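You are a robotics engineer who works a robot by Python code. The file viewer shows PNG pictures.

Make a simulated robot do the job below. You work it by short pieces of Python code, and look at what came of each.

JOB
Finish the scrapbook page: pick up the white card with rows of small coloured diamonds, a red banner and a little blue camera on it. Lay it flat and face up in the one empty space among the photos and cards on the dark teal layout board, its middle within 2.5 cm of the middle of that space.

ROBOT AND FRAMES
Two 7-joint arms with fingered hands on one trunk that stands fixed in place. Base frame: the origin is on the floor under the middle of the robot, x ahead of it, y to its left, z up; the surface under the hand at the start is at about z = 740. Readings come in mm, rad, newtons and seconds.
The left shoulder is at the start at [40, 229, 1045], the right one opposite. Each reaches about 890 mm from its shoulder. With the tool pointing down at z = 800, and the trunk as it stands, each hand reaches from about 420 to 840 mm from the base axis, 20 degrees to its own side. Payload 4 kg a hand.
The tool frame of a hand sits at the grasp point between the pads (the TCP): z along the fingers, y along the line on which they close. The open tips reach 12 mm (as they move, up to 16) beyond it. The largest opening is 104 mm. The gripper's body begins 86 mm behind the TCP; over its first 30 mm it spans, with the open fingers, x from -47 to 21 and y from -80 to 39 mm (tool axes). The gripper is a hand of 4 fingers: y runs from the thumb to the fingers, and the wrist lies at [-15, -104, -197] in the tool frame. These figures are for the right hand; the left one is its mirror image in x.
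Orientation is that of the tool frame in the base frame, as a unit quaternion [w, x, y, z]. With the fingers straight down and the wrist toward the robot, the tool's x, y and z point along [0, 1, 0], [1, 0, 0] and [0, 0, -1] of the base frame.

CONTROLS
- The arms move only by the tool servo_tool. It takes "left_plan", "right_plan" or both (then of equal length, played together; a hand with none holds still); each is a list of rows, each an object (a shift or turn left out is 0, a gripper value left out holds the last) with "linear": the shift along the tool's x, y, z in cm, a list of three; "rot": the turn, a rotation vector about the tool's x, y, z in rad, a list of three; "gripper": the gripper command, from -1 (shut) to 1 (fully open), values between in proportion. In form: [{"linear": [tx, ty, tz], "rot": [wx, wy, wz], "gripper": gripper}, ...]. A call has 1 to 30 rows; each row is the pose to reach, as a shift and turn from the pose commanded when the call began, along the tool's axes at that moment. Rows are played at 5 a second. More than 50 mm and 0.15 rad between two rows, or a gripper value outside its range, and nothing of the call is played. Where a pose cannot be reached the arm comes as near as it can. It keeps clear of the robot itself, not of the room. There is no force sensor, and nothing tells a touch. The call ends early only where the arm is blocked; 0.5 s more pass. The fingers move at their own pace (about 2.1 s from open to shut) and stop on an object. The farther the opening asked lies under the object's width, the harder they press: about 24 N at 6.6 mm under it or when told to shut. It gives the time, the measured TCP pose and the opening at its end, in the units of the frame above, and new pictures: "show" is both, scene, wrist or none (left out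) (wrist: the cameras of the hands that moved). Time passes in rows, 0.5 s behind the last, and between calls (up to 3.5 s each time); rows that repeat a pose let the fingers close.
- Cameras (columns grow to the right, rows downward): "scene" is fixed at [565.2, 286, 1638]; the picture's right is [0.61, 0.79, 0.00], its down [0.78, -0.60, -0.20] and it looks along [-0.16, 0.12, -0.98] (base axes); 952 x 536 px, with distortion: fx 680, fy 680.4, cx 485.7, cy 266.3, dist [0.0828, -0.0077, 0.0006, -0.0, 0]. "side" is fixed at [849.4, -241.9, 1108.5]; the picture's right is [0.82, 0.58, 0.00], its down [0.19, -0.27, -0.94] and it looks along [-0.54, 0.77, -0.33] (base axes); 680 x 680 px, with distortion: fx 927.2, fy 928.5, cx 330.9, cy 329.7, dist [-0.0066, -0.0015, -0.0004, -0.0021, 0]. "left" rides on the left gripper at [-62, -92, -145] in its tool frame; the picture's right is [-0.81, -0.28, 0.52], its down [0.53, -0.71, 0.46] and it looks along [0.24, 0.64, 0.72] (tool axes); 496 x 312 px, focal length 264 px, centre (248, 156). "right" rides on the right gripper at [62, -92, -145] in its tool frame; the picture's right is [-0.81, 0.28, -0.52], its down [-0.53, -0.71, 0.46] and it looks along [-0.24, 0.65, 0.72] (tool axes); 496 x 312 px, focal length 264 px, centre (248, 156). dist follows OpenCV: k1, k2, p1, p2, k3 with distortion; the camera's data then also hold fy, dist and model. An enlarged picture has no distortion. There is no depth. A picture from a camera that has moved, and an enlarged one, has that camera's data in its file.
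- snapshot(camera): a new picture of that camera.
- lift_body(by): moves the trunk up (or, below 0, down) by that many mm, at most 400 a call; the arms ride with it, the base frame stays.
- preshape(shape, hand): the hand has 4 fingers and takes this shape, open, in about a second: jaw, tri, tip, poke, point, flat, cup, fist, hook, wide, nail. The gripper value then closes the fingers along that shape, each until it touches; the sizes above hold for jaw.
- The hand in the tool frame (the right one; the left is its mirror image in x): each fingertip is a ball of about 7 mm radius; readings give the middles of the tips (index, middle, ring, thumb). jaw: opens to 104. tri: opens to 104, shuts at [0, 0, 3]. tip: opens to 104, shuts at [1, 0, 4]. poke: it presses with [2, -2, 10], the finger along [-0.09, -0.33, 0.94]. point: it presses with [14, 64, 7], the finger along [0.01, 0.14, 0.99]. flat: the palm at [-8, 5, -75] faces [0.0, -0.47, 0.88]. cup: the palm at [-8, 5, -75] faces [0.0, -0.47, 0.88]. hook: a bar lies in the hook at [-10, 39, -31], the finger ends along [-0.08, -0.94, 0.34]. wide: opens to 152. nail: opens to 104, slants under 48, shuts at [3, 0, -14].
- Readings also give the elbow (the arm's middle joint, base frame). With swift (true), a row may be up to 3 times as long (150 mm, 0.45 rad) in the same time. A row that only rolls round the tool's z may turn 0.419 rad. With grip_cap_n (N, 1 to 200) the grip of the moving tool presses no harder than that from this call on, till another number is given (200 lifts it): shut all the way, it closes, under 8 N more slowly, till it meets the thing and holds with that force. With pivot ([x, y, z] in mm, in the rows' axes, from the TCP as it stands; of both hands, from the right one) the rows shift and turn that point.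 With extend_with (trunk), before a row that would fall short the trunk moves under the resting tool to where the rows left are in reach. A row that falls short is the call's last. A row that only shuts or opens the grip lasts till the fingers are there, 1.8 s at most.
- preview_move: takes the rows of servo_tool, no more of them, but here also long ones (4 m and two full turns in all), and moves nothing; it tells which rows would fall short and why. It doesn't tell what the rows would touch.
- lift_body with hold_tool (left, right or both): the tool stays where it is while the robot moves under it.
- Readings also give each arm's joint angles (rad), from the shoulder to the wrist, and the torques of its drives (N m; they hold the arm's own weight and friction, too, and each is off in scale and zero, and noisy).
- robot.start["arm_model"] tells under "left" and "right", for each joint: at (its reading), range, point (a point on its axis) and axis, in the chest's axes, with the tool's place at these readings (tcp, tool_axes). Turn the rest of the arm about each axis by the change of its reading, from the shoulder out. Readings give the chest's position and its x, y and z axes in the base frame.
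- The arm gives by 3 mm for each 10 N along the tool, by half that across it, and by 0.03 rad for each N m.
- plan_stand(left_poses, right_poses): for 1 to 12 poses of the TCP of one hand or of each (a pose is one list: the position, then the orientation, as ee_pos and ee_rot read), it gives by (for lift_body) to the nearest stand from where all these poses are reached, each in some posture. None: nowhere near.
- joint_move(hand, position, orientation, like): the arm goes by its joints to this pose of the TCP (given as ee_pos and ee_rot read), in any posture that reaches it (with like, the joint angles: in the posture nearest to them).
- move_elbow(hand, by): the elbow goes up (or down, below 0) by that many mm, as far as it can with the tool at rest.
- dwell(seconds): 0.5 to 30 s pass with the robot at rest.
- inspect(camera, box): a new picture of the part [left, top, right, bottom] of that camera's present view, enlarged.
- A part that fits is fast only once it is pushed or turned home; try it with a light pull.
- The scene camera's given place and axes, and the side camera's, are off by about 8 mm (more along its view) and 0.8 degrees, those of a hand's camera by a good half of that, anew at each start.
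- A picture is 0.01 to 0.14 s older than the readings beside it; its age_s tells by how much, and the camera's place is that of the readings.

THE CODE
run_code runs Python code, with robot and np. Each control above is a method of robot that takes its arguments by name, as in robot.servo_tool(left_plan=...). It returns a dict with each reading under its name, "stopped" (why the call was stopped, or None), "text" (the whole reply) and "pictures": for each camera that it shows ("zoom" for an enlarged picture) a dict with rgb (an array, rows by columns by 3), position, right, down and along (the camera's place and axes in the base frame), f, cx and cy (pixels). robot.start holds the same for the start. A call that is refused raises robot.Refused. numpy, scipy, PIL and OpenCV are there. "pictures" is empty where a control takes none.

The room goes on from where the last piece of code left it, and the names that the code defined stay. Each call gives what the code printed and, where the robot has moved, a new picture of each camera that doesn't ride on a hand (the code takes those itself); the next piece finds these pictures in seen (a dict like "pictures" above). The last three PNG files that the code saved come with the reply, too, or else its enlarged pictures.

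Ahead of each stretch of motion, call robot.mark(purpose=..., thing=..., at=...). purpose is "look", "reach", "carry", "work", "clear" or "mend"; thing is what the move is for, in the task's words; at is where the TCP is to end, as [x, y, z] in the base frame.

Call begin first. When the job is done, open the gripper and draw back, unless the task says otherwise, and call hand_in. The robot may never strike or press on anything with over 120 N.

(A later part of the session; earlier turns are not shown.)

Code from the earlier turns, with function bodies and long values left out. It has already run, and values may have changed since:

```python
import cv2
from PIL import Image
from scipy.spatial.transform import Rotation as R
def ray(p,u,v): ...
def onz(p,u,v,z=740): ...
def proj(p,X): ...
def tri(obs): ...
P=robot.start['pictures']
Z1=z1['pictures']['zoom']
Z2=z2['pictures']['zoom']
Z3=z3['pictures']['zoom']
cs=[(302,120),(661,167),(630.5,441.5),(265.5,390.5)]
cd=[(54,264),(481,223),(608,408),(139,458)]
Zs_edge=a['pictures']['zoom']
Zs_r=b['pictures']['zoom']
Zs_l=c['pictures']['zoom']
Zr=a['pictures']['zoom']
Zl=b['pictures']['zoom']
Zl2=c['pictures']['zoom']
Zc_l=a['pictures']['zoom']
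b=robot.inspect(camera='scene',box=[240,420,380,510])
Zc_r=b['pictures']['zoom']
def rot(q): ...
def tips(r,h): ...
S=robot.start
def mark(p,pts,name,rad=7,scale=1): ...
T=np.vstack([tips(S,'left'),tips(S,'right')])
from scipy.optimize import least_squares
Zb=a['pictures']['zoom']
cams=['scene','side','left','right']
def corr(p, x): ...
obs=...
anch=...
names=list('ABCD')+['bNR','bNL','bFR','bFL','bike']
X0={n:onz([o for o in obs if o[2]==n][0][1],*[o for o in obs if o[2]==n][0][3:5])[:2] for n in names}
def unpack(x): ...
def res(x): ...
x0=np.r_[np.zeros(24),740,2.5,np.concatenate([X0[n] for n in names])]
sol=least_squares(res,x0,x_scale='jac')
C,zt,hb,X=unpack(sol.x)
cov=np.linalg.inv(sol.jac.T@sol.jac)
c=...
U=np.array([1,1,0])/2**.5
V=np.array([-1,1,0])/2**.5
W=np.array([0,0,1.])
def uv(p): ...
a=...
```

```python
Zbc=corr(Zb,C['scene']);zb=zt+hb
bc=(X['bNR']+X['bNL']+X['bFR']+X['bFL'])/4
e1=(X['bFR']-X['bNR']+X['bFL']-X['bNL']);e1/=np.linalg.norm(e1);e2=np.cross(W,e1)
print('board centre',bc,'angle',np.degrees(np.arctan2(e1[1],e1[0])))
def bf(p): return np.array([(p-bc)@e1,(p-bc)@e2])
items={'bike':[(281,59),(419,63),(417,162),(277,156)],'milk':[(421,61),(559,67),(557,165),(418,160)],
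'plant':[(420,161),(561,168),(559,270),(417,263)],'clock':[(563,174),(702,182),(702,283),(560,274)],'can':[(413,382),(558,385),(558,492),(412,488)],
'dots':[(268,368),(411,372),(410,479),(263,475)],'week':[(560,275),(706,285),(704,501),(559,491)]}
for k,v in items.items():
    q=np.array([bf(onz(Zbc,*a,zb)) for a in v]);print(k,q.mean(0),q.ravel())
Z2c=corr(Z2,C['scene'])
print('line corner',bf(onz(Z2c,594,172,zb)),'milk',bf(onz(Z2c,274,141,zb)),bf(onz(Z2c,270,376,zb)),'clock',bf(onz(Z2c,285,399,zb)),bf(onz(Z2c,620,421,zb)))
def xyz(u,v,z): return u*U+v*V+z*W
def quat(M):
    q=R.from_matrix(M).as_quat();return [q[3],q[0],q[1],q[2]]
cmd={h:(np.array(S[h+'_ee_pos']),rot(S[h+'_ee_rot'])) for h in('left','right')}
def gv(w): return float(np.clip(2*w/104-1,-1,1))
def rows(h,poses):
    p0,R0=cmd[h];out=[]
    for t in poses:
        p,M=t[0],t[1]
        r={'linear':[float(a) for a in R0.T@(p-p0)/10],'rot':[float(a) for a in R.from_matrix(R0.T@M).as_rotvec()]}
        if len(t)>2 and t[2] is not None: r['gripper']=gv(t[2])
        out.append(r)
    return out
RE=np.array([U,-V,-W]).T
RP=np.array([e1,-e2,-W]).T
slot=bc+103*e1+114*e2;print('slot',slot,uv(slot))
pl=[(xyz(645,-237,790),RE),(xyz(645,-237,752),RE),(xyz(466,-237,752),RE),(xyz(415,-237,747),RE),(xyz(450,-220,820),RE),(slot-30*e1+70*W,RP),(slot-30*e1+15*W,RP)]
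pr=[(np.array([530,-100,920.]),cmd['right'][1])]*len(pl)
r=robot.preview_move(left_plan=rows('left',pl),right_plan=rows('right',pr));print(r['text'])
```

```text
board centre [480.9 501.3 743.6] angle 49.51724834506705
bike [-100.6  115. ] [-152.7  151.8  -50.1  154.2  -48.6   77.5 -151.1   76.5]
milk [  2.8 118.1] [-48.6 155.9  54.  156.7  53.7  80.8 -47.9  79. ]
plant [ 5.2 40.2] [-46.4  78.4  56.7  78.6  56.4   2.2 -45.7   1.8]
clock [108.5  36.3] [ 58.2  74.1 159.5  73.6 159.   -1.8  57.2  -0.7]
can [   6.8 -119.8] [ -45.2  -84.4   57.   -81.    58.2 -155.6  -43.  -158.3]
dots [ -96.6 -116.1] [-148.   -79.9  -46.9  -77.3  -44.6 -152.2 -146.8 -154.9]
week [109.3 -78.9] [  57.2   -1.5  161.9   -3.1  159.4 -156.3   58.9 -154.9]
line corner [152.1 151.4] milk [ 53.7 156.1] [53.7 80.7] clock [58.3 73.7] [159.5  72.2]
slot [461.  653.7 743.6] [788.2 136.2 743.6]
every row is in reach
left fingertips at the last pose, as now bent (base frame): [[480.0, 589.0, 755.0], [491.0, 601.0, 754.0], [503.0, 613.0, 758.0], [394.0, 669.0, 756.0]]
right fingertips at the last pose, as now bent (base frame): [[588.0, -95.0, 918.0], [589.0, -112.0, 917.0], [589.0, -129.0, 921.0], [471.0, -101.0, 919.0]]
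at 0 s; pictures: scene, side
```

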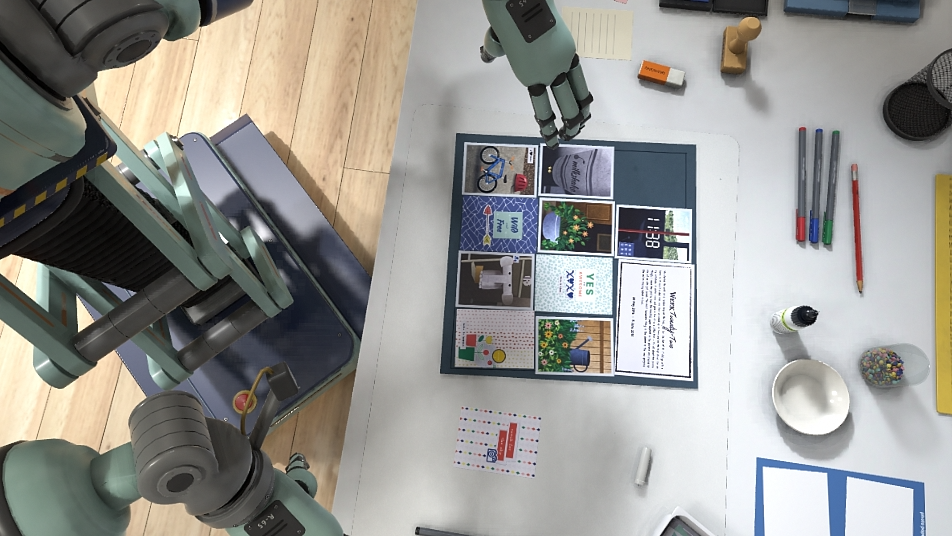

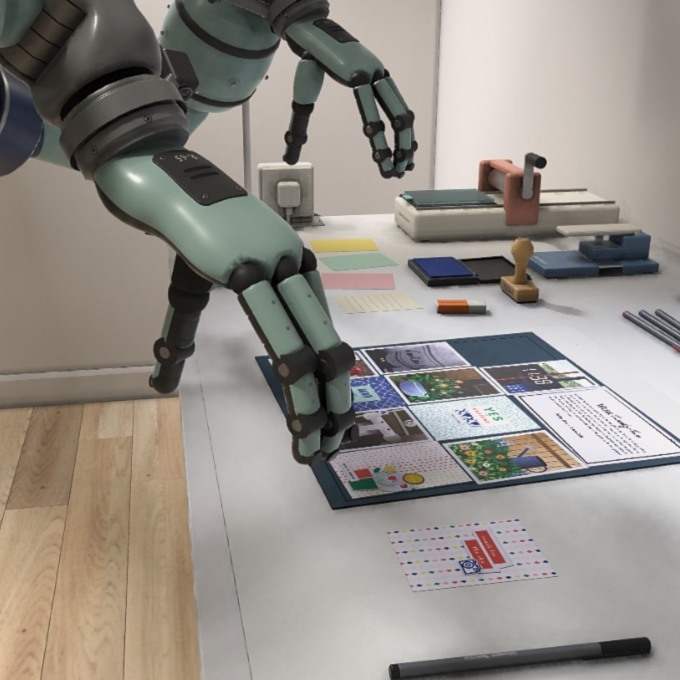

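```python
from scipy.spatial.transform import Slerp
def ease(n):
    t=np.arange(1,n+1)/n;return (1-np.cos(np.pi*t))/2
def line(a,b,n,w0=None,w1=None):
    sl=Slerp([0,1],R.from_matrix([a[1],b[1]]))
    return [(a[0]+(b[0]-a[0])*s,sl(min(s,1)).as_matrix(),None if w1 is None else w0+(w1-w0)*s) for s in ease(n)]
last=None
def go(left=None,right=None,**k):
    global last
    kw={}
    if left: kw['left_plan']=rows('left',left)
    if right: kw['right_plan']=rows('right',right)
    r=robot.servo_tool(**kw,**k);last=r
    if left: cmd['left']=(left[-1][0],left[-1][1])
    if right: cmd['right']=(right[-1][0],right[-1][1])
    print('stopped',r['stopped'],'t',r['time'])
    if r['stopped'] or 'short' in r['text']: print(r['text'])
    rep(r);return r
def rep(r,h='left'):
    p=np.array(r[h+'_ee_pos']);M=rot(r[h+'_ee_rot'])
    print('tcp uv',uv(p),'err',uv(p-cmd[h][0]),'roterr deg',np.degrees(R.from_matrix(cmd[h][1].T@M).as_rotvec()),'w',r[h+'_width'])
    print('tips tool',r[h+'_fingertips']);print('tips uv',[uv(t) for t in tips(r,h)])
    print('elbow',r[h+'_elbow'],'q',r[h+'_joint angles'],'tq',r[h+'_joint torques'],'chest',r['chest position'])
hov=xyz(645,-237,800)
robot.mark(purpose='reach',thing='white card with coloured diamonds',at=[float(a) for a in hov])
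r=robot.preshape(shape='tri',hand='left');rep(r)
L=line(cmd['left'],(hov,RE),15,104,74)
Rr=line(cmd['right'],(np.array([530,-100,920.]),cmd['right'][1]),11);Rr+=[Rr[-1]]*4
r=go(left=L,right=Rr,show='wrist')
r74=r
Image.fromarray(r['pictures']['left']['rgb']).resize((992,624),Image.LANCZOS).save('l.png')
```

```text
tcp uv [602.9 127.2 958.4] err [-0.1  0.3 -0.3] roterr deg [0.2 0.  0. ] w 101.9
tips tool [[-7.9, 57.6, 3.6], [8.9, 58.7, 3.4], [25.0, -6.9, -52.3], [-0.2, -59.7, 2.0]]
tips uv [array([638.2,  81. , 954.6]), array([650.8,  92.1, 954.9]), array([ 615.7,  149.6, 1010.8]), array([560.5, 169.2, 956.6])]
elbow [10.8, 550.3, 913.8] q [-0.319, 1.105, 1.129, 2.152, 1.407, -1.796, 0.155] tq [3.22, 16.51, 5.19, 0.07, 0.01, 0.6, 0.03] chest [13.2, 0.3, 1045.5]
stopped None t 5.2
tcp uv [ 643.8 -237.7  799.6] err [-1.2 -0.7 -0.4] roterr deg [ 0.2 -0.2 -0. ] w 75.1
tips tool [[-7.9, 44.1, 3.6], [9.4, 43.3, 4.1], [24.5, -7.0, -54.6], [0.1, -45.0, 2.5]]
tips uv [array([ 635.9, -281.8,  795.9]), array([ 653.2, -280.9,  795.3]), array([ 668.5, -230.8,  854.2]), array([ 643.9, -192.7,  797.3])]
elbow [273.6, 467.1, 1136.9] q [-1.108, 2.323, 0.698, 1.482, 2.395, -0.525, -0.665] tq [18.73, 4.02, 7.08, -3.38, 0.28, 0.49, 0.11] chest [13.3, 0.2, 1045.3]
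at 5 s; pictures: scene, side, l.png
```

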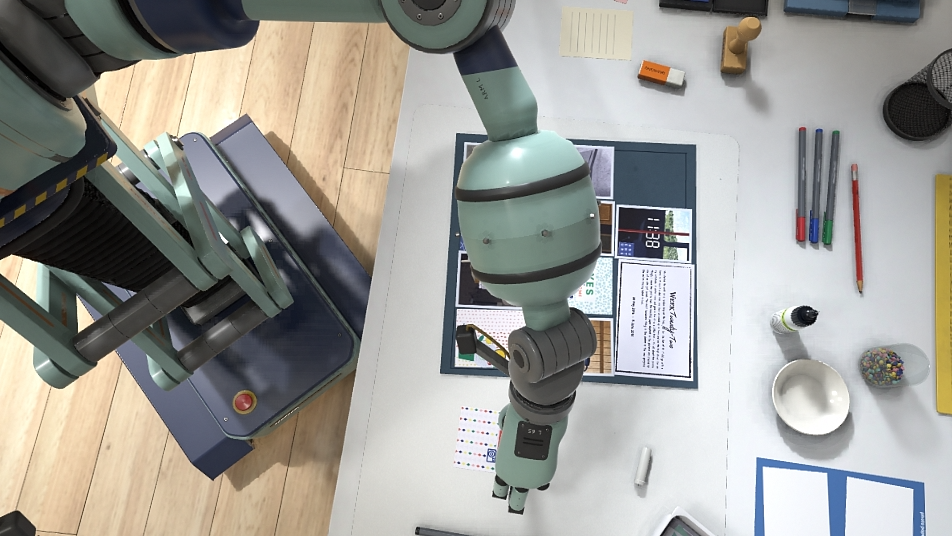

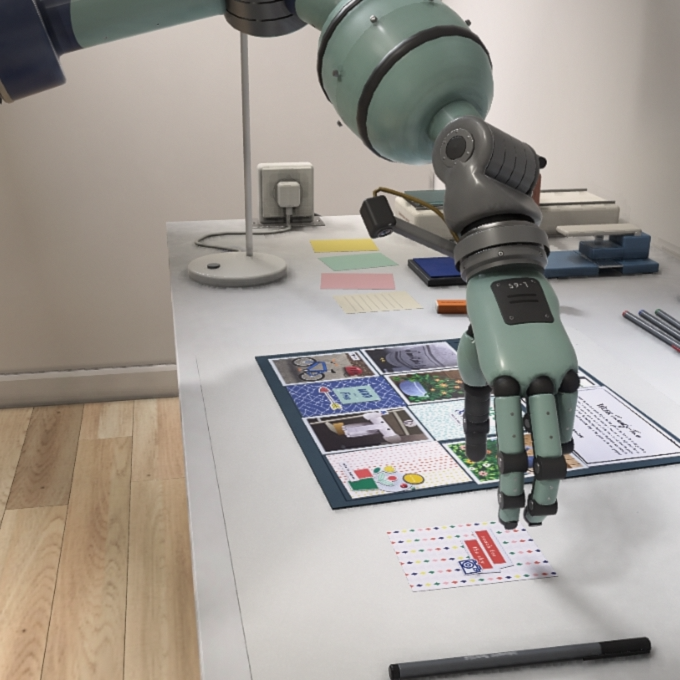

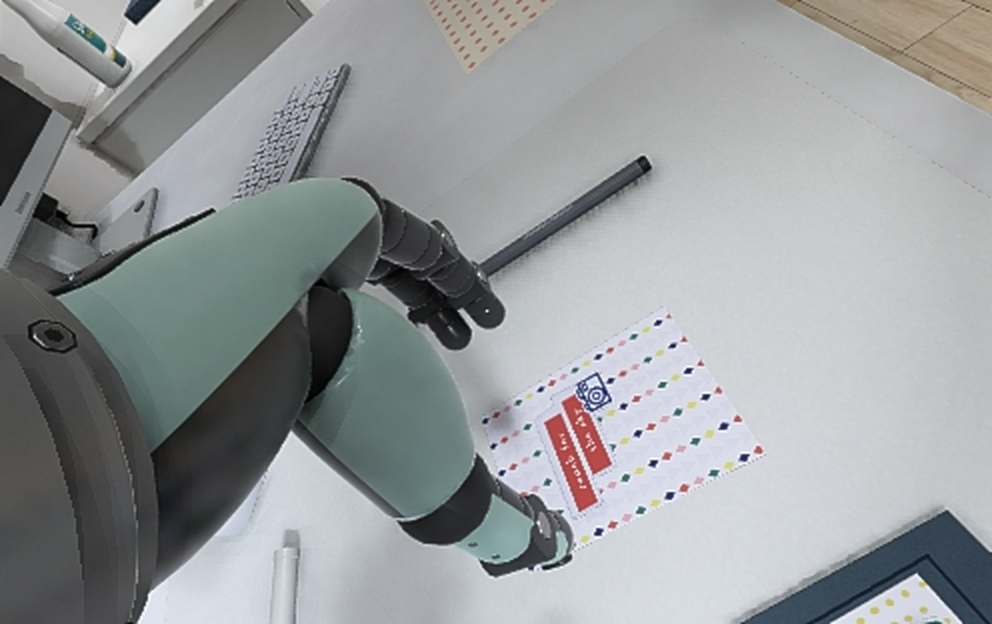

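```python
a=robot.inspect(camera='left',box=[230,140,400,290]);Zl3=a['pictures']['zoom']
b=robot.inspect(camera='side',box=[420,400,600,580]);Zs3=b['pictures']['zoom']
PL1=r74['pictures']['left']
im=mark(corr(Zl3,C['left']),[X[n] for n in 'ABCD']+list(tips(r74,'left')),None,rad=1,scale=3);Image.fromarray(im).save('a.png')
mark(corr(Zs3,C['side']),tips(r74,'left'),'b.png')
print([proj(corr(Zl3,C['left']),X[n]) for n in 'ABCD'],proj(corr(PL1,C['left']),X['bNR']))
print('lamp',uv(onz(corr(P['side'],C['side']),238,272,zt)))
print([proj(corr(Zs3,C['side']),x) for x in tips(r74,'left')])
```

```text
[array([386.5, 178.6]), array([140.3, 302.8]), array([ 90.7, 140.7]), array([281.8,  25.8])] [473.7 254.8]
lamp [529.7 506.8 741.4]
[array([334.2, 443.8]), array([427.9, 435.1]), array([427. ,  -1.1]), array([209.6, 197. ])]
at 5 s; pictures: a.png, b.png
```

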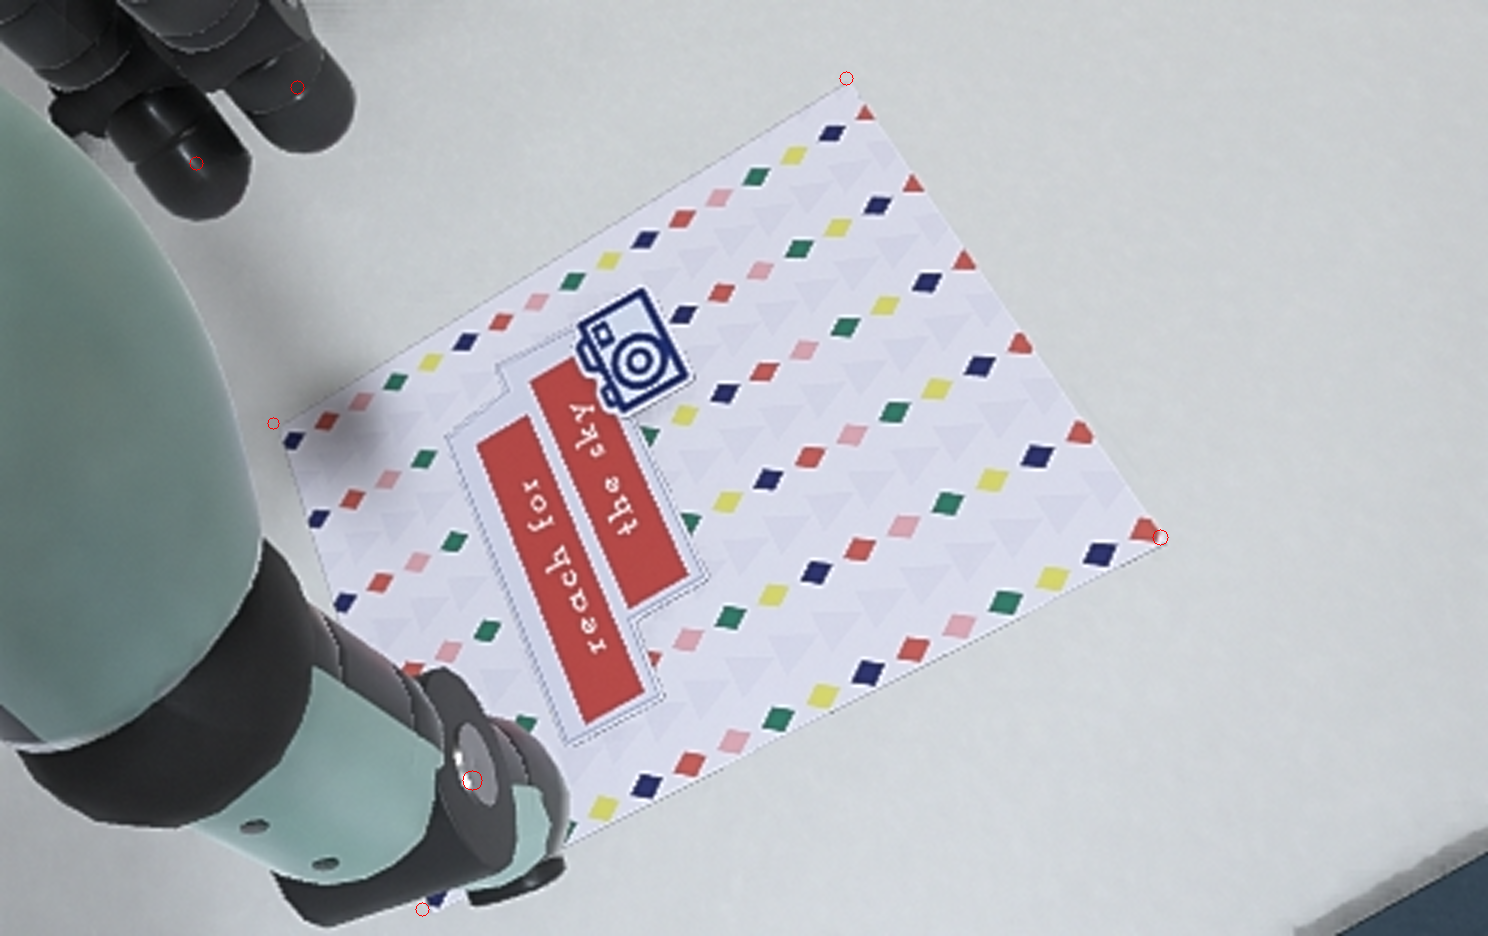

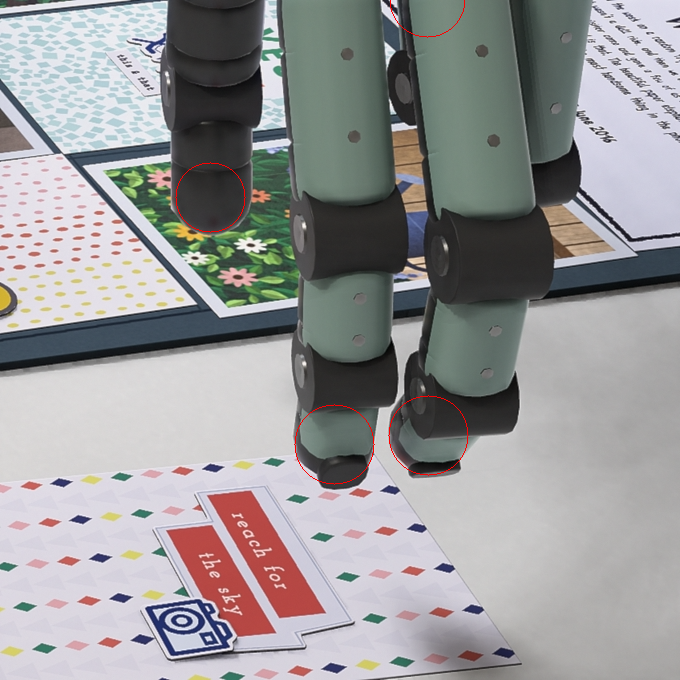

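```python
p=xyz(649,-236.5,758)
robot.mark(purpose='reach',thing='white card with coloured diamonds',at=[float(a) for a in xyz(649,-236.5,751)])
L=line(cmd['left'],(p,RE),5,74,44)
r=go(left=L)
b=robot.inspect(camera='side',box=[420,470,560,610]);Zs4=b['pictures']['zoom']
a=robot.inspect(camera='left',box=[200,130,400,290]);Zl4=a['pictures']['zoom']
mark(corr(Zs4,C['side']),tips(r,'left'),'b.png')
im=mark(corr(Zl4,C['left']),[X[n] for n in 'ABCD']+list(tips(r,'left')),None,rad=1,scale=2);Image.fromarray(im).save('a.png')
```

```text
stopped None t 6.7
tcp uv [ 647.6 -235.4  757.4] err [-1.4  1.1 -0.6] roterr deg [ 0.2 -0.2 -0. ] w 44.7
tips tool [[-8.8, 28.8, 4.5], [9.0, 28.5, 4.2], [24.5, -7.0, -54.6], [0.3, -31.2, 3.4]]
tips uv [array([ 638.8, -264.2,  752.8]), array([ 656.6, -263.9,  753.1]), array([ 672.3, -228.6,  812. ]), array([ 647.9, -204.2,  754.1])]
elbow [296.9, 443.0, 1138.6] q [-1.124, 2.428, 0.51, 1.438, 2.794, -0.403, -0.997] tq [18.77, 4.51, 6.52, -4.04, 0.26, 0.35, 0.1] chest [13.2, -0.4, 1046.3]
at 7 s; pictures: scene, side, b.png, a.png
```

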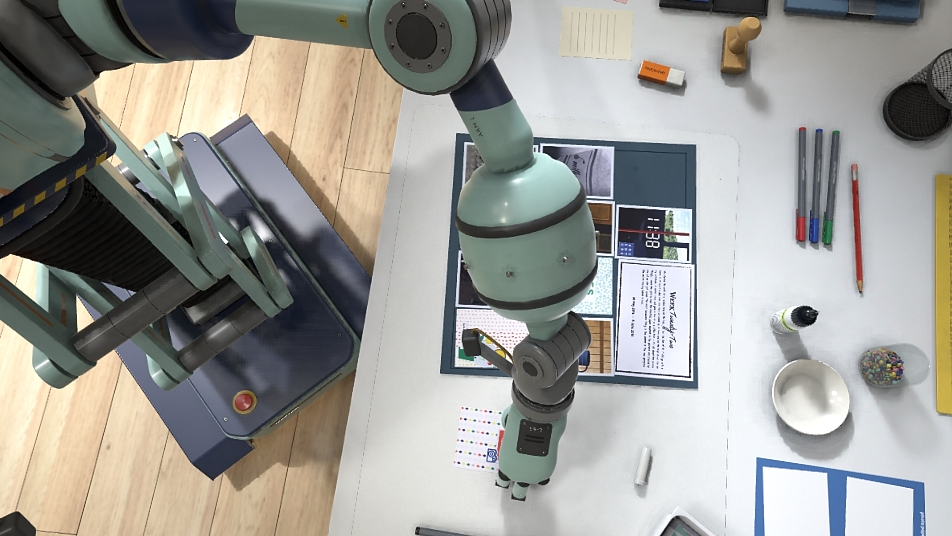

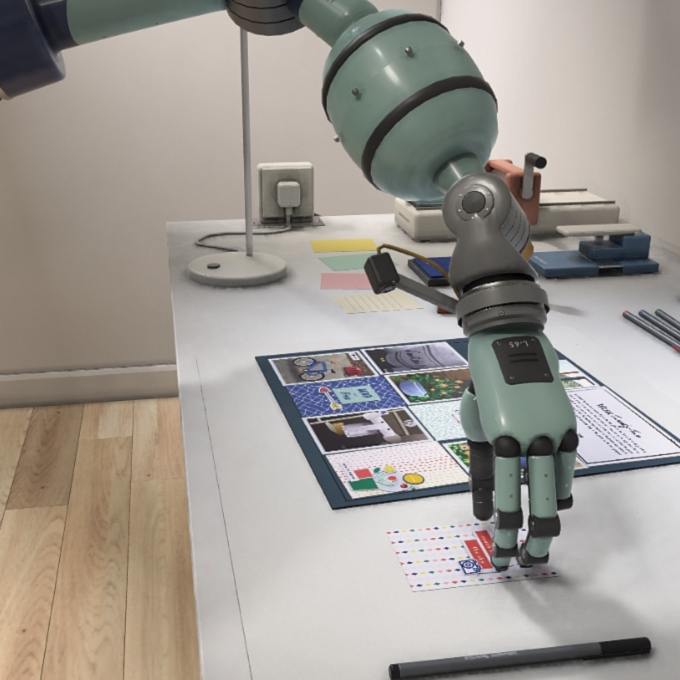

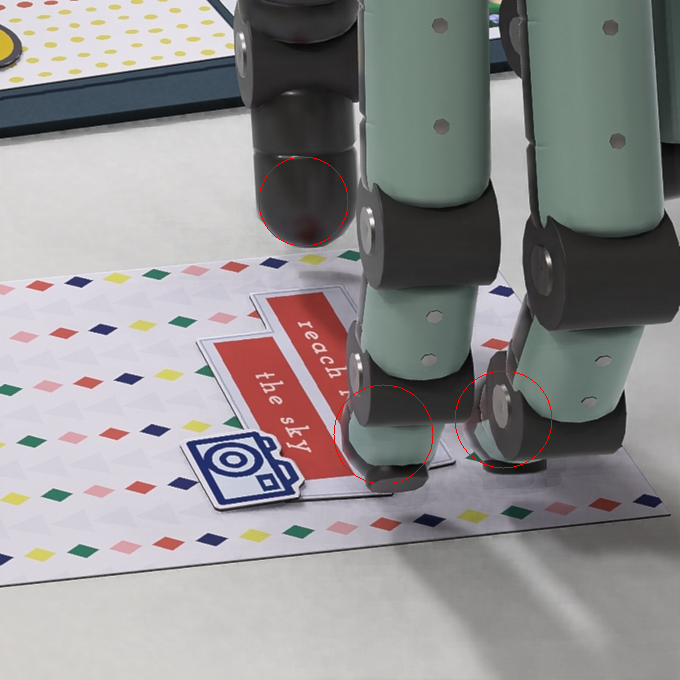

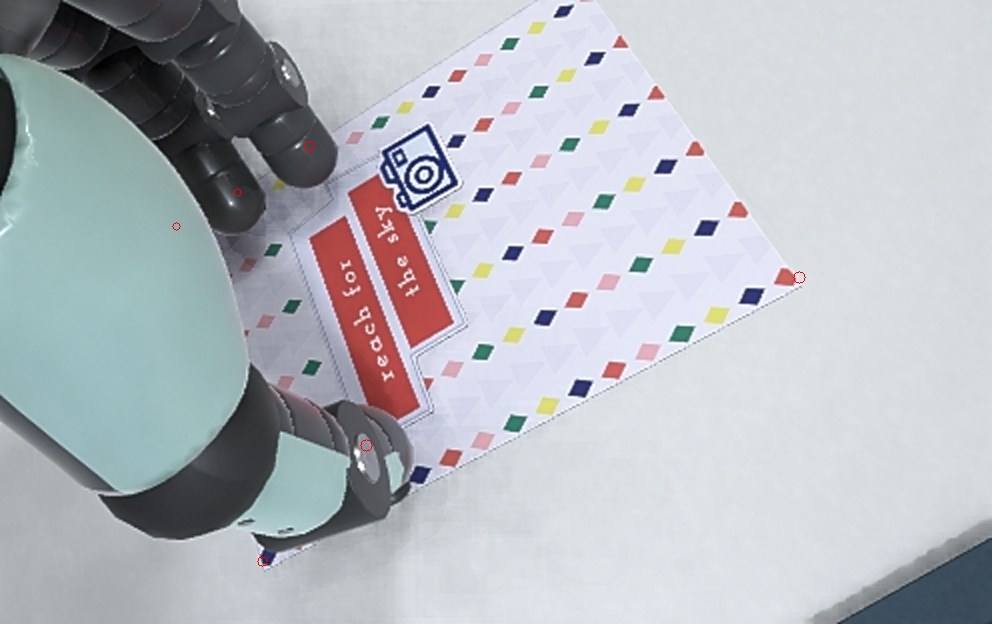

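```python
RD=RE@R.from_rotvec([-0.03,0,0]).as_matrix()
pd=xyz(649,-239,751.5)
pl=[(pd,RD)]+[(xyz(u,-239,751.5),RD) for u in np.linspace(630,470,9)]+[(xyz(460,-237,762),RE),(xyz(415,-237,762),RE),(xyz(415,-237,745),RE),(xyz(450,-220,800),RE),(slot-30*e1+60*W,RP),(slot-30*e1+15*W,RP)]
q=robot.preview_move(left_plan=rows('left',pl));print(q['text'])
if 'every row is in reach' in q['text']:
    r=go(left=[(xyz(649,-238.5,755),RD,None),(xyz(649,-239,752.7),RD,None),(pd,RD,None)])
    b=robot.inspect(camera='side',box=[420,470,560,610]);Zs4=b['pictures']['zoom']
    mark(corr(Zs4,C['side']),tips(r,'left'),'b.png')
```

```text
left hand would fall short: row 1, 9, 10, 11, 12, 13, 14 (row 1: joint 1, 5 at its end (1 is at the shoulder); short by 5.0 mm and 0.017 rad; another posture of the arm reaches the last pose; with extend_with the robot looks for a place from which the rows are in reach)
left fingertips at the last pose, as now bent (base frame): [[455.0, 605.0, 754.0], [467.0, 619.0, 754.0], [450.0, 655.0, 813.0], [416.0, 651.0, 755.0]]
at 7 s; pictures: scene, side
```

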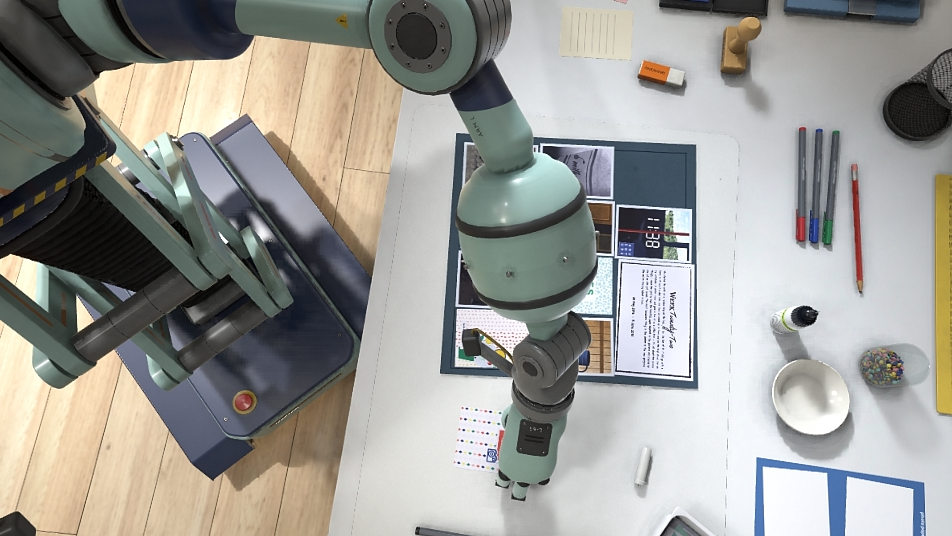

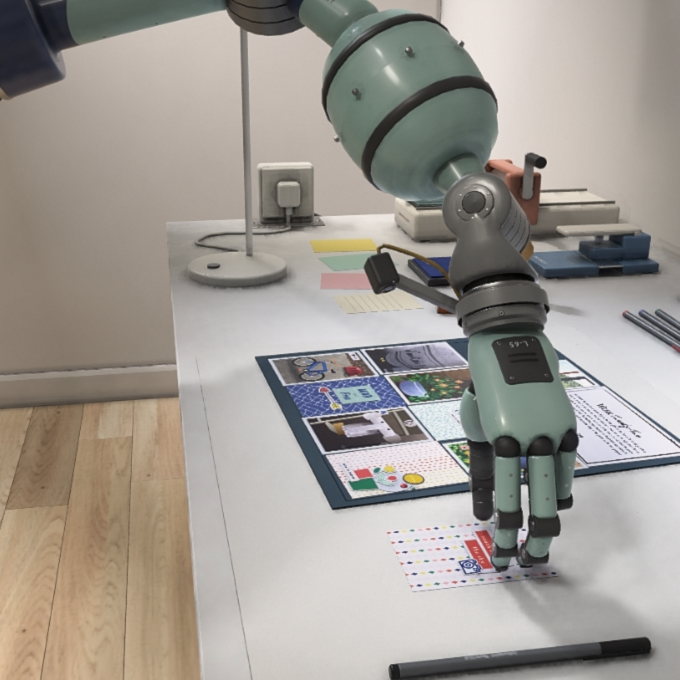

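```python
AM=S['arm_model']['left']
q_at=np.array(AM['at']);PT=np.array(AM['point']);AX=np.array(AM['axis']);AX/=np.linalg.norm(AX,axis=1)[:,None];LIM=np.array(AM['range'])
TA=np.array(AM['tool_axes']).T;u_,_,v_=np.linalg.svd(TA);TA=u_@v_
CH=np.array(S['chest axes']).T;CP=np.array(S['chest position'])
def fk(q,dz=0):
    M=np.eye(3);t=np.zeros(3);pts=[];axs=[]
    for i in range(7):
        pts.append(M@PT[i]+t);axs.append(M@AX[i])
        Ri=R.from_rotvec(AX[i]*(q[i]-q_at[i])).as_matrix()
        t=t+M@(PT[i]-Ri@PT[i]);M=M@Ri
    c=CP+dz*W
    return CH@(M@np.array(AM['tcp'])+t)+c,CH@M@TA,np.array(pts)@CH.T+c,np.array(axs)@CH.T
def jac(q,dz=0):
    p,M,pts,axs=fk(q,dz);return np.vstack([np.cross(axs,p-pts).T/300,axs.T])
def ik(q,p,M,dz=0,it=20):
    q=q.copy()
    for _ in range(it):
        p0,M0,_,_=fk(q,dz);e=np.r_[(p-p0)/300,R.from_matrix(M@M0.T).as_rotvec()]
        if np.linalg.norm(e)<1e-5:break
        J=jac(q,dz);q+=J.T@np.linalg.solve(J@J.T+1e-5*np.eye(6),e)
    return q
qn=np.array(last['left_joint angles']);pn,Mn,ptsn,_=fk(qn);print(pn,last['left_ee_pos'],ptsn[3],last['left_elbow'])
def loop(q,p,M,dz=0,n=400):
    q=ik(q,p,M,dz,100);out=[];prev=None
    for i in range(n):
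        nv=np.linalg.svd(jac(q,dz))[2][-1]
        if prev is None:
            if fk(q+.01*nv,dz)[2][3][2]>fk(q,dz)[2][3][2]: nv=-nv
        elif nv@prev<0: nv=-nv
        prev=nv;out.append(q.copy());q=ik(q+.05*nv,p,M,dz)
    return out
np.set_printoptions(precision=2)
for dz in (0,-100,100):
    print('dz',dz)
    for q in loop(qn,pn,Mn,dz,n=110)[::6]:
        print(q,'margin %.2f'%np.min(np.minimum(q-LIM[:,0],LIM[:,1]-q)),uv(fk(q,dz)[2][3]).round())
```

```text
[613.6 292.3 765.1] [624.4, 291.5, 757.4] [ 294.2  443.5 1138.6] [296.9, 443.0, 1138.6]
dz 0
[-1.12  2.43  0.51  1.44  2.79 -0.4  -1.  ] margin 0.03 [ 522.  106. 1139.]
[-1.17  2.37  0.62  1.44  2.58 -0.43 -0.84] margin -0.02 [ 526.  119. 1124.]
[-1.24  2.32  0.76  1.44  2.37 -0.48 -0.7 ] margin -0.08 [ 530.  131. 1107.]
[-1.32  2.27  0.92  1.44  2.18 -0.55 -0.59] margin -0.17 [ 533.  144. 1086.]
[-1.44  2.22  1.11  1.44  2.02 -0.62 -0.51] margin -0.29 [ 535.  154. 1063.]
[-1.57  2.19  1.32  1.44  1.88 -0.71 -0.46] margin -0.42 [ 534.  162. 1039.]
[-1.71  2.18  1.53  1.44  1.76 -0.8  -0.42] margin -0.56 [ 533.  166. 1014.]
[-1.85  2.19  1.75  1.44  1.65 -0.88 -0.41] margin -0.70 [529. 168. 989.]
[-2.    2.21  1.98  1.44  1.55 -0.98 -0.4 ] margin -0.84 [524. 167. 962.]
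[-2.13  2.26  2.2   1.44  1.45 -1.08 -0.41] margin -0.98 [516. 162. 935.]
[-2.25  2.33  2.41  1.44  1.34 -1.19 -0.43] margin -1.09 [506. 153. 906.]
[-2.34  2.42  2.62  1.44  1.21 -1.31 -0.47] margin -1.19 [492. 137. 878.]
[-2.4   2.53  2.81  1.44  1.08 -1.43 -0.53] margin -1.25 [475. 116. 852.]
[-2.44  2.66  2.99  1.44  0.94 -1.55 -0.6 ] margin -1.29 [456.  88. 830.]
[-2.45  2.79  3.16  1.44  0.78 -1.66 -0.7 ] margin -1.30 [436.  56. 816.]
[-2.44  2.92  3.31  1.44  0.62 -1.75 -0.81] margin -1.29 [416.  22. 810.]
[-2.41  3.05  3.47  1.44  0.44 -1.82 -0.93] margin -1.25 [397. -13. 812.]
[-2.36  3.16  3.62  1.44  0.26 -1.87 -1.06] margin -1.21 [381. -46. 821.]
[-2.29  3.26  3.77  1.44  0.08 -1.89 -1.2 ] margin -1.20 [367. -76. 837.]
dz -100
[-0.89  2.45  0.44  1.47  2.8  -0.54 -0.9 ] margin 0.06 [ 500.  120. 1097.]
[-0.94  2.38  0.56  1.47  2.59 -0.58 -0.75] margin 0.18 [ 509.  134. 1080.]
[-1.01  2.32  0.71  1.47  2.39 -0.64 -0.63] margin 0.14 [ 516.  147. 1059.]
[-1.1   2.26  0.89  1.47  2.22 -0.71 -0.53] margin 0.05 [ 523.  157. 1035.]
[-1.22  2.21  1.09  1.47  2.06 -0.79 -0.45] margin -0.07 [ 528.  165. 1010.]
[-1.36  2.18  1.3   1.47  1.94 -0.87 -0.4 ] margin -0.20 [532. 170. 985.]
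[-1.5   2.16  1.51  1.47  1.82 -0.95 -0.37] margin -0.35 [533. 171. 959.]
[-1.65  2.17  1.74  1.47  1.72 -1.04 -0.34] margin -0.50 [533. 170. 934.]
[-1.79  2.19  1.96  1.47  1.62 -1.14 -0.33] margin -0.64 [532. 166. 908.]
[-1.93  2.23  2.18  1.47  1.51 -1.24 -0.33] margin -0.78 [528. 158. 880.]
[-2.05  2.3   2.39  1.47  1.4  -1.35 -0.35] margin -0.90 [522. 145. 852.]
[-2.15  2.39  2.6   1.47  1.28 -1.47 -0.38] margin -1.00 [513. 126. 824.]
[-2.22  2.5   2.79  1.47  1.15 -1.59 -0.42] margin -1.07 [501. 102. 798.]
[-2.26  2.63  2.96  1.47  1.   -1.71 -0.49] margin -1.11 [485.  72. 777.]
[-2.27  2.76  3.13  1.47  0.83 -1.83 -0.58] margin -1.12 [467.  39. 763.]
[-2.26  2.88  3.28  1.47  0.66 -1.92 -0.68] margin -1.11 [449.   5. 757.]
[-2.24  3.01  3.42  1.47  0.47 -1.99 -0.81] margin -1.09 [430. -28. 758.]
[-2.2   3.12  3.56  1.47  0.28 -2.04 -0.94] margin -1.05 [413. -60. 766.]
[-2.14  3.22  3.7   1.47  0.09 -2.06 -1.08] margin -1.13 [397. -88. 780.]
dz 100
[-1.42  2.43  0.66  1.31  2.81 -0.33 -1.13] margin -0.27 [ 532.   91. 1163.]
[-1.47  2.39  0.76  1.31  2.59 -0.35 -0.97] margin -0.31 [ 534.  102. 1152.]
[-1.53  2.35  0.89  1.31  2.37 -0.39 -0.83] margin -0.38 [ 535.  114. 1137.]
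[-1.61  2.31  1.05  1.31  2.17 -0.45 -0.71] margin -0.46 [ 534.  125. 1120.]
[-1.72  2.28  1.23  1.31  2.   -0.52 -0.62] margin -0.56 [ 533.  136. 1100.]
[-1.84  2.26  1.44  1.31  1.84 -0.6  -0.57] margin -0.69 [ 529.  145. 1078.]
[-1.97  2.26  1.65  1.31  1.71 -0.69 -0.54] margin -0.82 [ 523.  151. 1055.]
[-2.1   2.27  1.87  1.31  1.59 -0.78 -0.53] margin -0.95 [ 515.  155. 1031.]
[-2.22  2.31  2.1   1.31  1.47 -0.88 -0.53] margin -1.07 [ 505.  155. 1005.]
[-2.34  2.37  2.32  1.31  1.35 -0.99 -0.55] margin -1.19 [492. 150. 979.]
[-2.43  2.45  2.53  1.31  1.23 -1.1  -0.59] margin -1.28 [476. 140. 952.]
[-2.5   2.55  2.73  1.31  1.1  -1.21 -0.65] margin -1.35 [458. 125. 928.]
[-2.55  2.66  2.92  1.31  0.96 -1.33 -0.72] margin -1.40 [437. 103. 907.]
[-2.56  2.79  3.11  1.31  0.81 -1.43 -0.81] margin -1.41 [416.  75. 891.]
[-2.56  2.91  3.28  1.31  0.65 -1.52 -0.91] margin -1.41 [396.  44. 883.]
[-2.53  3.03  3.45  1.31  0.48 -1.59 -1.02] margin -1.38 [378.  12. 883.]
[-2.48  3.15  3.62  1.31  0.31 -1.65 -1.14] margin -1.33 [362. -21. 890.]
[-2.42  3.25  3.79  1.31  0.14 -1.68 -1.27] margin -1.27 [351. -53. 903.]
[-2.34  3.34  3.97  1.31 -0.03 -1.68 -1.4 ] margin -1.40 [342. -81. 923.]
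at 7 s; pictures: none, as the robot has not moved
```

```python
print(last['chest axes'])
off=pn-np.array(last['left_ee_pos'])
def marg(q): return np.min(np.minimum(q-LIM[:,0],LIM[:,1]-q))
def track(q,poses,dz,verbose=True,keys=()):
    worst=9
    for k,(p,M) in enumerate(poses):
        q=ik(q,p,M,dz)
        for _ in range(6):
            nv=np.linalg.svd(jac(q,dz))[2][-1]
            def cost(q): 
                m=np.minimum(q-LIM[:,0],LIM[:,1]-q);return np.sum(np.exp(-m/0.1))
            c=[cost(q+s*nv) for s in(-.03,0,.03)];s=(-.03,0,.03)[int(np.argmin(c))]
            if s==0:break
            q=ik(q+s*nv,p,M,dz)
        worst=min(worst,marg(q))
        if verbose and k in keys: print('  ',uv(p).round(),q,'m %.2f'%marg(q),'elbow',uv(fk(q,dz)[2][3]).round())
    return worst
def dense(keys,n=8):
    out=[]
    for a,b in zip(keys[:-1],keys[1:]): out+=[t[:2] for t in line(a,b,n)]
    return out
keys=[(xyz(649,-239,757),RE),(pd,RD),(xyz(560,-239,751.5),RD),(xyz(470,-239,751.5),RD),(xyz(415,-237,745),RE),(xyz(470,-200,790),RE),(xyz(620,-30,800),RE),(slot-30*e1+15*W,RP)]
for dz in (0,-100,-150,-200,-240):
    print('dz',dz);print(track(qn.copy(),dense(keys),dz,True,range(7,80,8)))
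print(robot.plan_stand(left_poses=[list(map(float,p))+list(map(float,quat(M))) for p,M in keys])['text'])
```

```text
[[0.9999, 0.0002, -0.0136], [-0.0001, 1.0, 0.0001], [0.0136, -0.0001, 0.9999]]
dz 0
   [ 649. -239.  752.] [-1.22  2.42  0.6   1.36  2.77 -0.42 -1.01] m -0.07 elbow [ 527.  101. 1115.]
   [ 560. -239.  752.] [-1.08  2.44  0.5   1.72  2.39 -0.17 -0.54] m 0.07 elbow [ 518.  106. 1151.]
   [ 470. -239.  752.] [-0.93  2.69  0.28  2.    2.54  0.16 -0.46] m -0.12 elbow [ 481.   45. 1210.]
   [ 415. -237.  745.] [-0.93  2.78  0.32  2.13  2.94  0.28 -0.77] m -0.21 elbow [ 466.   19. 1218.]
   [ 470. -200.  790.] [-0.76  2.61  0.22  2.11  2.66  0.07 -0.6 ] m -0.05 elbow [ 471.   92. 1243.]
   [620. -30. 800.] [-0.51  1.79  0.2   1.83  2.13 -0.68 -0.74] m 0.65 elbow [ 472.  326. 1101.]
   [758. 134. 759.] [-0.9   1.75  0.4   1.12  2.62 -0.98 -1.46] m 0.24 elbow [ 480.  320. 1069.]
-0.21263549929028658
dz -100
   [ 649. -239.  752.] [-1.03  2.37  0.65  1.41  2.57 -0.58 -0.77] m 0.12 elbow [ 516.  128. 1059.]
   [ 560. -239.  752.] [-0.91  2.33  0.62  1.77  2.17 -0.43 -0.3 ] m 0.23 elbow [ 508.  150. 1080.]
   [ 470. -239.  752.] [-0.89  2.33  0.69  2.05  1.59 -0.43  0.38] m 0.24 elbow [ 505.  155. 1086.]
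   [ 415. -237.  745.] [-0.92  2.36  0.76  2.18  1.32 -0.51  0.72] m 0.20 elbow [ 505.  139. 1087.]
   [ 470. -200.  790.] [-0.75  2.21  0.69  2.12  1.74 -0.57  0.23] m 0.36 elbow [ 496.  204. 1090.]
   [620. -30. 800.] [-0.33  1.73  0.35  1.83  2.06 -0.99 -0.58] m 0.69 elbow [463. 340. 997.]
   [758. 134. 759.] [-0.52  1.68  0.4   1.16  2.31 -1.21 -1.2 ] m 0.56 elbow [466. 341. 975.]
0.12176236646009997
dz -150
   [ 649. -239.  752.] [-0.97  2.35  0.72  1.4   2.48 -0.7  -0.67] m 0.18 elbow [ 512.  138. 1022.]
   [ 560. -239.  752.] [-0.85  2.3   0.7   1.75  2.16 -0.57 -0.26] m 0.26 elbow [ 503.  165. 1039.]
   [ 470. -239.  752.] [-0.83  2.29  0.78  2.04  1.75 -0.56  0.26] m 0.28 elbow [ 500.  172. 1044.]
   [ 415. -237.  745.] [-0.85  2.32  0.85  2.17  1.55 -0.61  0.56] m 0.24 elbow [ 500.  158. 1047.]
   [ 470. -200.  790.] [-0.71  2.17  0.81  2.09  1.86 -0.72  0.17] m 0.39 elbow [ 492.  216. 1043.]
   [620. -30. 800.] [-0.32  1.75  0.48  1.79  2.09 -1.11 -0.54] m 0.72 elbow [463. 337. 958.]
   [758. 134. 759.] [-0.45  1.7   0.46  1.15  2.25 -1.32 -1.13] m 0.61 elbow [465. 340. 936.]
0.11483070294079667
dz -200
   [ 649. -239.  752.] [-0.93  2.34  0.79  1.36  2.43 -0.81 -0.61] m 0.22 elbow [507. 144. 983.]
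   [ 560. -239.  752.] [-0.82  2.28  0.81  1.72  2.16 -0.71 -0.24] m 0.29 elbow [499. 175. 995.]
   [ 470. -239.  752.] [-0.78  2.26  0.88  2.    1.87 -0.69  0.19] m 0.30 elbow [ 495.  183. 1001.]
   [ 415. -237.  745.] [-0.8   2.3   0.95  2.14  1.72 -0.72  0.44] m 0.27 elbow [ 494.  171. 1006.]
   [ 470. -200.  790.] [-0.68  2.17  0.92  2.03  1.96 -0.85  0.12] m 0.40 elbow [ 487.  221. 1000.]
   [620. -30. 800.] [-0.34  1.79  0.6   1.73  2.14 -1.21 -0.52] m 0.73 elbow [463. 331. 925.]
   [758. 134. 759.] [-0.41  1.75  0.5   1.1   2.26 -1.41 -1.09] m 0.59 elbow [466. 333. 906.]
0.09372958054884739
dz -240
   [ 649. -239.  752.] [-0.9   2.35  0.86  1.31  2.4  -0.92 -0.57] m 0.22 elbow [504. 145. 950.]
   [ 560. -239.  752.] [-0.8   2.28  0.88  1.68  2.18 -0.81 -0.23] m 0.29 elbow [496. 178. 961.]
   [ 470. -239.  752.] [-0.76  2.25  0.97  1.96  1.95 -0.79  0.15] m 0.31 elbow [492. 188. 965.]
   [ 415. -237.  745.] [-0.78  2.28  1.05  2.09  1.83 -0.83  0.38] m 0.28 elbow [491. 177. 969.]
   [ 470. -200.  790.] [-0.66  2.18  0.99  1.97  2.03 -0.94  0.1 ] m 0.39 elbow [483. 221. 967.]
   [620. -30. 800.] [-0.36  1.84  0.7   1.67  2.17 -1.29 -0.51] m 0.69 elbow [464. 323. 900.]
   [758. 134. 759.] [-0.41  1.81  0.54  1.04  2.28 -1.48 -1.08] m 0.53 elbow [468. 324. 885.]
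0.07197135959364909
by: -100.0
at 7 s; pictures: scene, side
```

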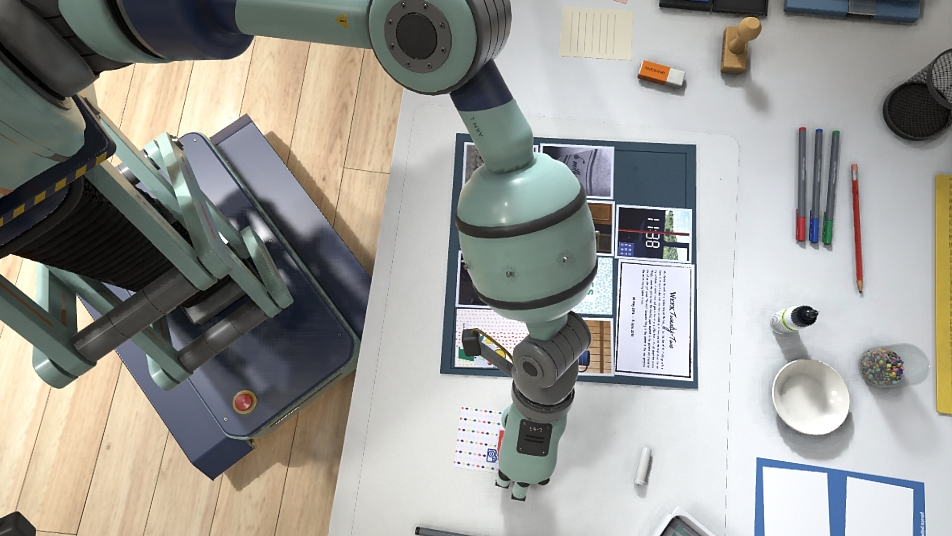

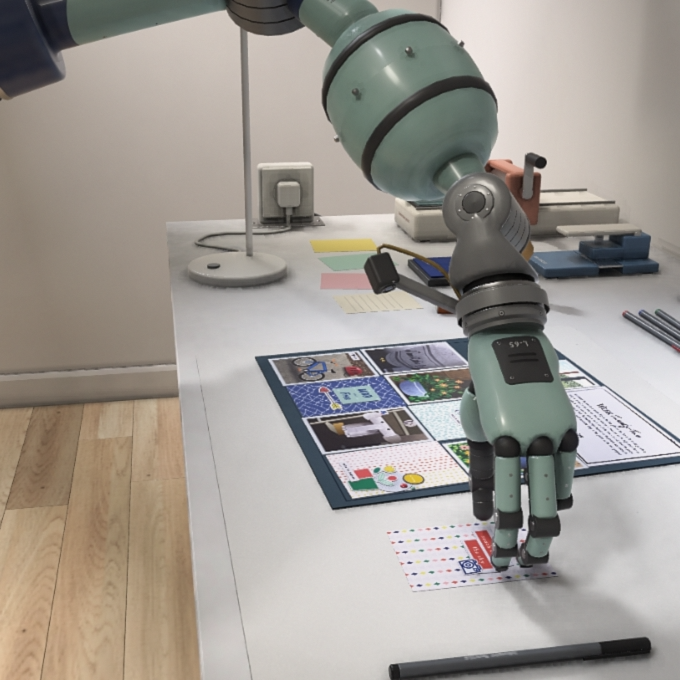

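```python
robot.mark(purpose='reach',thing='white card with coloured diamonds',at=[float(a) for a in pd])
r=go(left=[(xyz(649,-237,764),RE,None),(xyz(649,-238,768),RE,None)])
r=robot.lift_body(by=-150,hold_tool='left');last=r;print(r['text']);rep(r)
```

```text
stopped None t 7.5
tcp uv [ 647.71 -236.03  767.9 ] err [-1.29  1.97 -0.1 ] roterr deg [ 0.19 -0.17 -0.03] w 43.7
tips tool [[-7.4, 28.5, 4.5], [9.0, 28.5, 4.2], [24.5, -7.0, -54.6], [-1.2, -30.1, 2.8]]
tips uv [array([ 640.31, -264.52,  763.33]), array([ 656.71, -264.51,  763.58]), array([ 672.37, -229.2 ,  822.45]), array([ 646.49, -205.92,  765.21])]
elbow [293.1, 446.2, 1144.2] q [-1.105, 2.417, 0.525, 1.449, 2.731, -0.421, -0.935] tq [18.86, 5.09, 6.38, -4.49, 0.44, 0.23, 0.02] chest [13.1, 0.4, 1044.6]
time: 10.3
left_ee_pos: [623.3, 290.3, 768.2]
left_ee_rot: [-0.001, 0.924, 0.383, -0.002]
left_width: 43.7
left_shape: tri
left_fingertips: [[-7.4, 28.5, 4.5], [9.0, 28.5, 4.2], [24.5, -7.0, -54.6], [-1.2, -30.1, 2.8]]
left_joint angles: [-0.789, 2.452, 0.466, 1.449, 2.738, -0.663, -0.799]
left_joint torques: [17.15, 6.09, 6.21, -5.31, 0.39, 0.43, 0.04]
left_elbow: [253.7, 436.8, 1070.0]
right_ee_pos: [529.7, -100.0, 771.4]
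right_ee_rot: [0.0, 0.707, 0.707, 0.0]
right_width: 103.3
right_shape: jaw
right_fingertips: [[5.5, 58.5, 4.1], [-11.5, 59.0, 3.9], [-28.1, 59.9, 0.5], [0.0, -58.8, 1.7]]
right_joint angles: [1.904, 0.663, -1.717, 2.051, -1.965, 1.389, -1.7]
right_joint torques: [15.97, -1.49, 7.76, -3.23, -0.68, -0.18, 0.04]
right_elbow: [316.1, -417.8, 986.1]
trunk travel left (down, up): [-100.0, 407.0]
chest position: [12.6, 0.3, 895.8]
chest axes: [[0.9999, 0.0, -0.0135], [0.0, 1.0, 0.0], [0.0135, 0.0, 0.9999]]
tcp uv [ 646.01 -235.47  768.2 ] err [-2.99  2.53  0.2 ] roterr deg [ 0.19 -0.17 -0.03] w 43.7
tips tool [[-7.4, 28.5, 4.5], [9.0, 28.5, 4.2], [24.5, -7.0, -54.6], [-1.2, -30.1, 2.8]]
tips uv [array([ 638.61, -263.95,  763.63]), array([ 655.01, -263.95,  763.88]), array([ 670.67, -228.64,  822.75]), array([ 644.79, -205.36,  765.51])]
elbow [253.7, 436.8, 1070.0] q [-0.789, 2.452, 0.466, 1.449, 2.738, -0.663, -0.799] tq [17.15, 6.09, 6.21, -5.31, 0.39, 0.43, 0.04] chest [12.6, 0.3, 895.8]
at 10 s; pictures: scene, side
```

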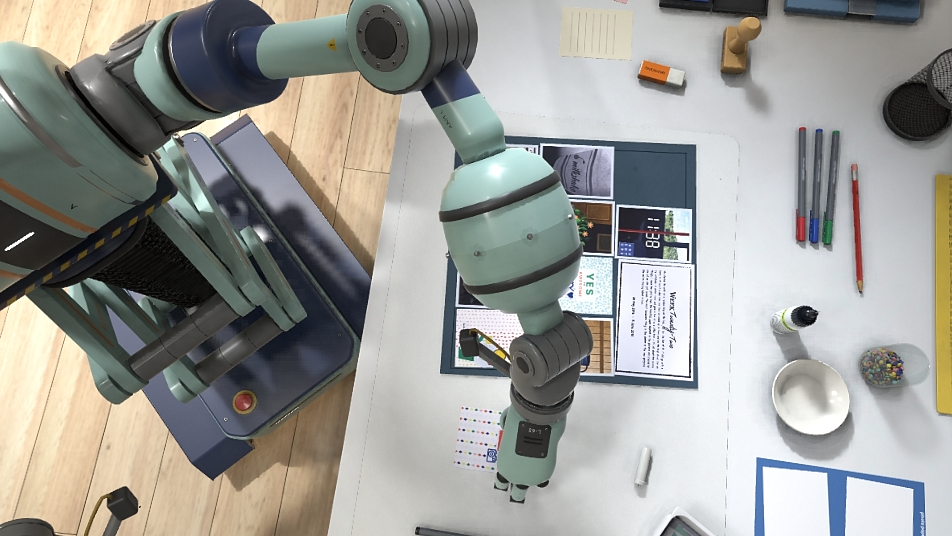

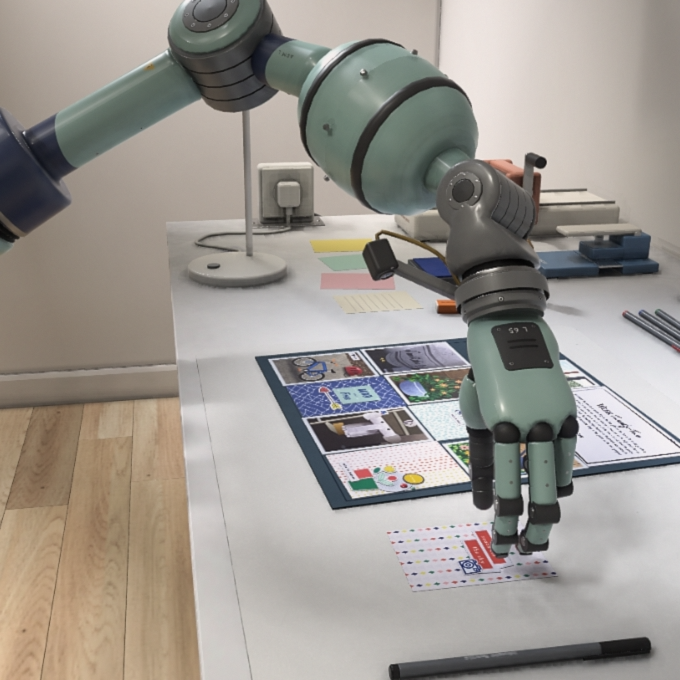

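```python
q=robot.preview_move(left_plan=[{'linear':[0,0,0]}]);print(q['text']);print(tips(last,'left'))
cmd['left']=(np.array(last['left_ee_pos']),rot(last['left_ee_rot']))
cmd['right']=(np.array(last['right_ee_pos']),rot(last['right_ee_rot']))
pl=[(xyz(649,-239,760),RD),(pd,RD)]+[(xyz(u,-239,751.5),RD) for u in np.linspace(630,470,9)]+[(xyz(460,-237,762),RE),(xyz(415,-237,762),RE),(xyz(415,-237,745),RE),(xyz(450,-220,800),RE),(slot-30*e1+60*W,RP),(slot-30*e1+15*W,RP)]
q=robot.preview_move(left_plan=rows('left',pl));print(q['text'])
```

```text
every row is in reach
left fingertips at the last pose, as now bent (base frame): [[640.0, 264.0, 763.0], [652.0, 276.0, 763.0], [638.0, 313.0, 822.0], [604.0, 311.0, 764.0]]
[[638.21 264.92 763.63]
 [649.8  276.53 763.88]
 [635.91 312.56 822.75]
 [601.15 310.73 765.51]]
every row is in reach
left fingertips at the last pose, as now bent (base frame): [[460.0, 606.0, 752.0], [471.0, 619.0, 752.0], [454.0, 654.0, 811.0], [420.0, 650.0, 753.0]]
at 10 s; pictures: scene, side
```

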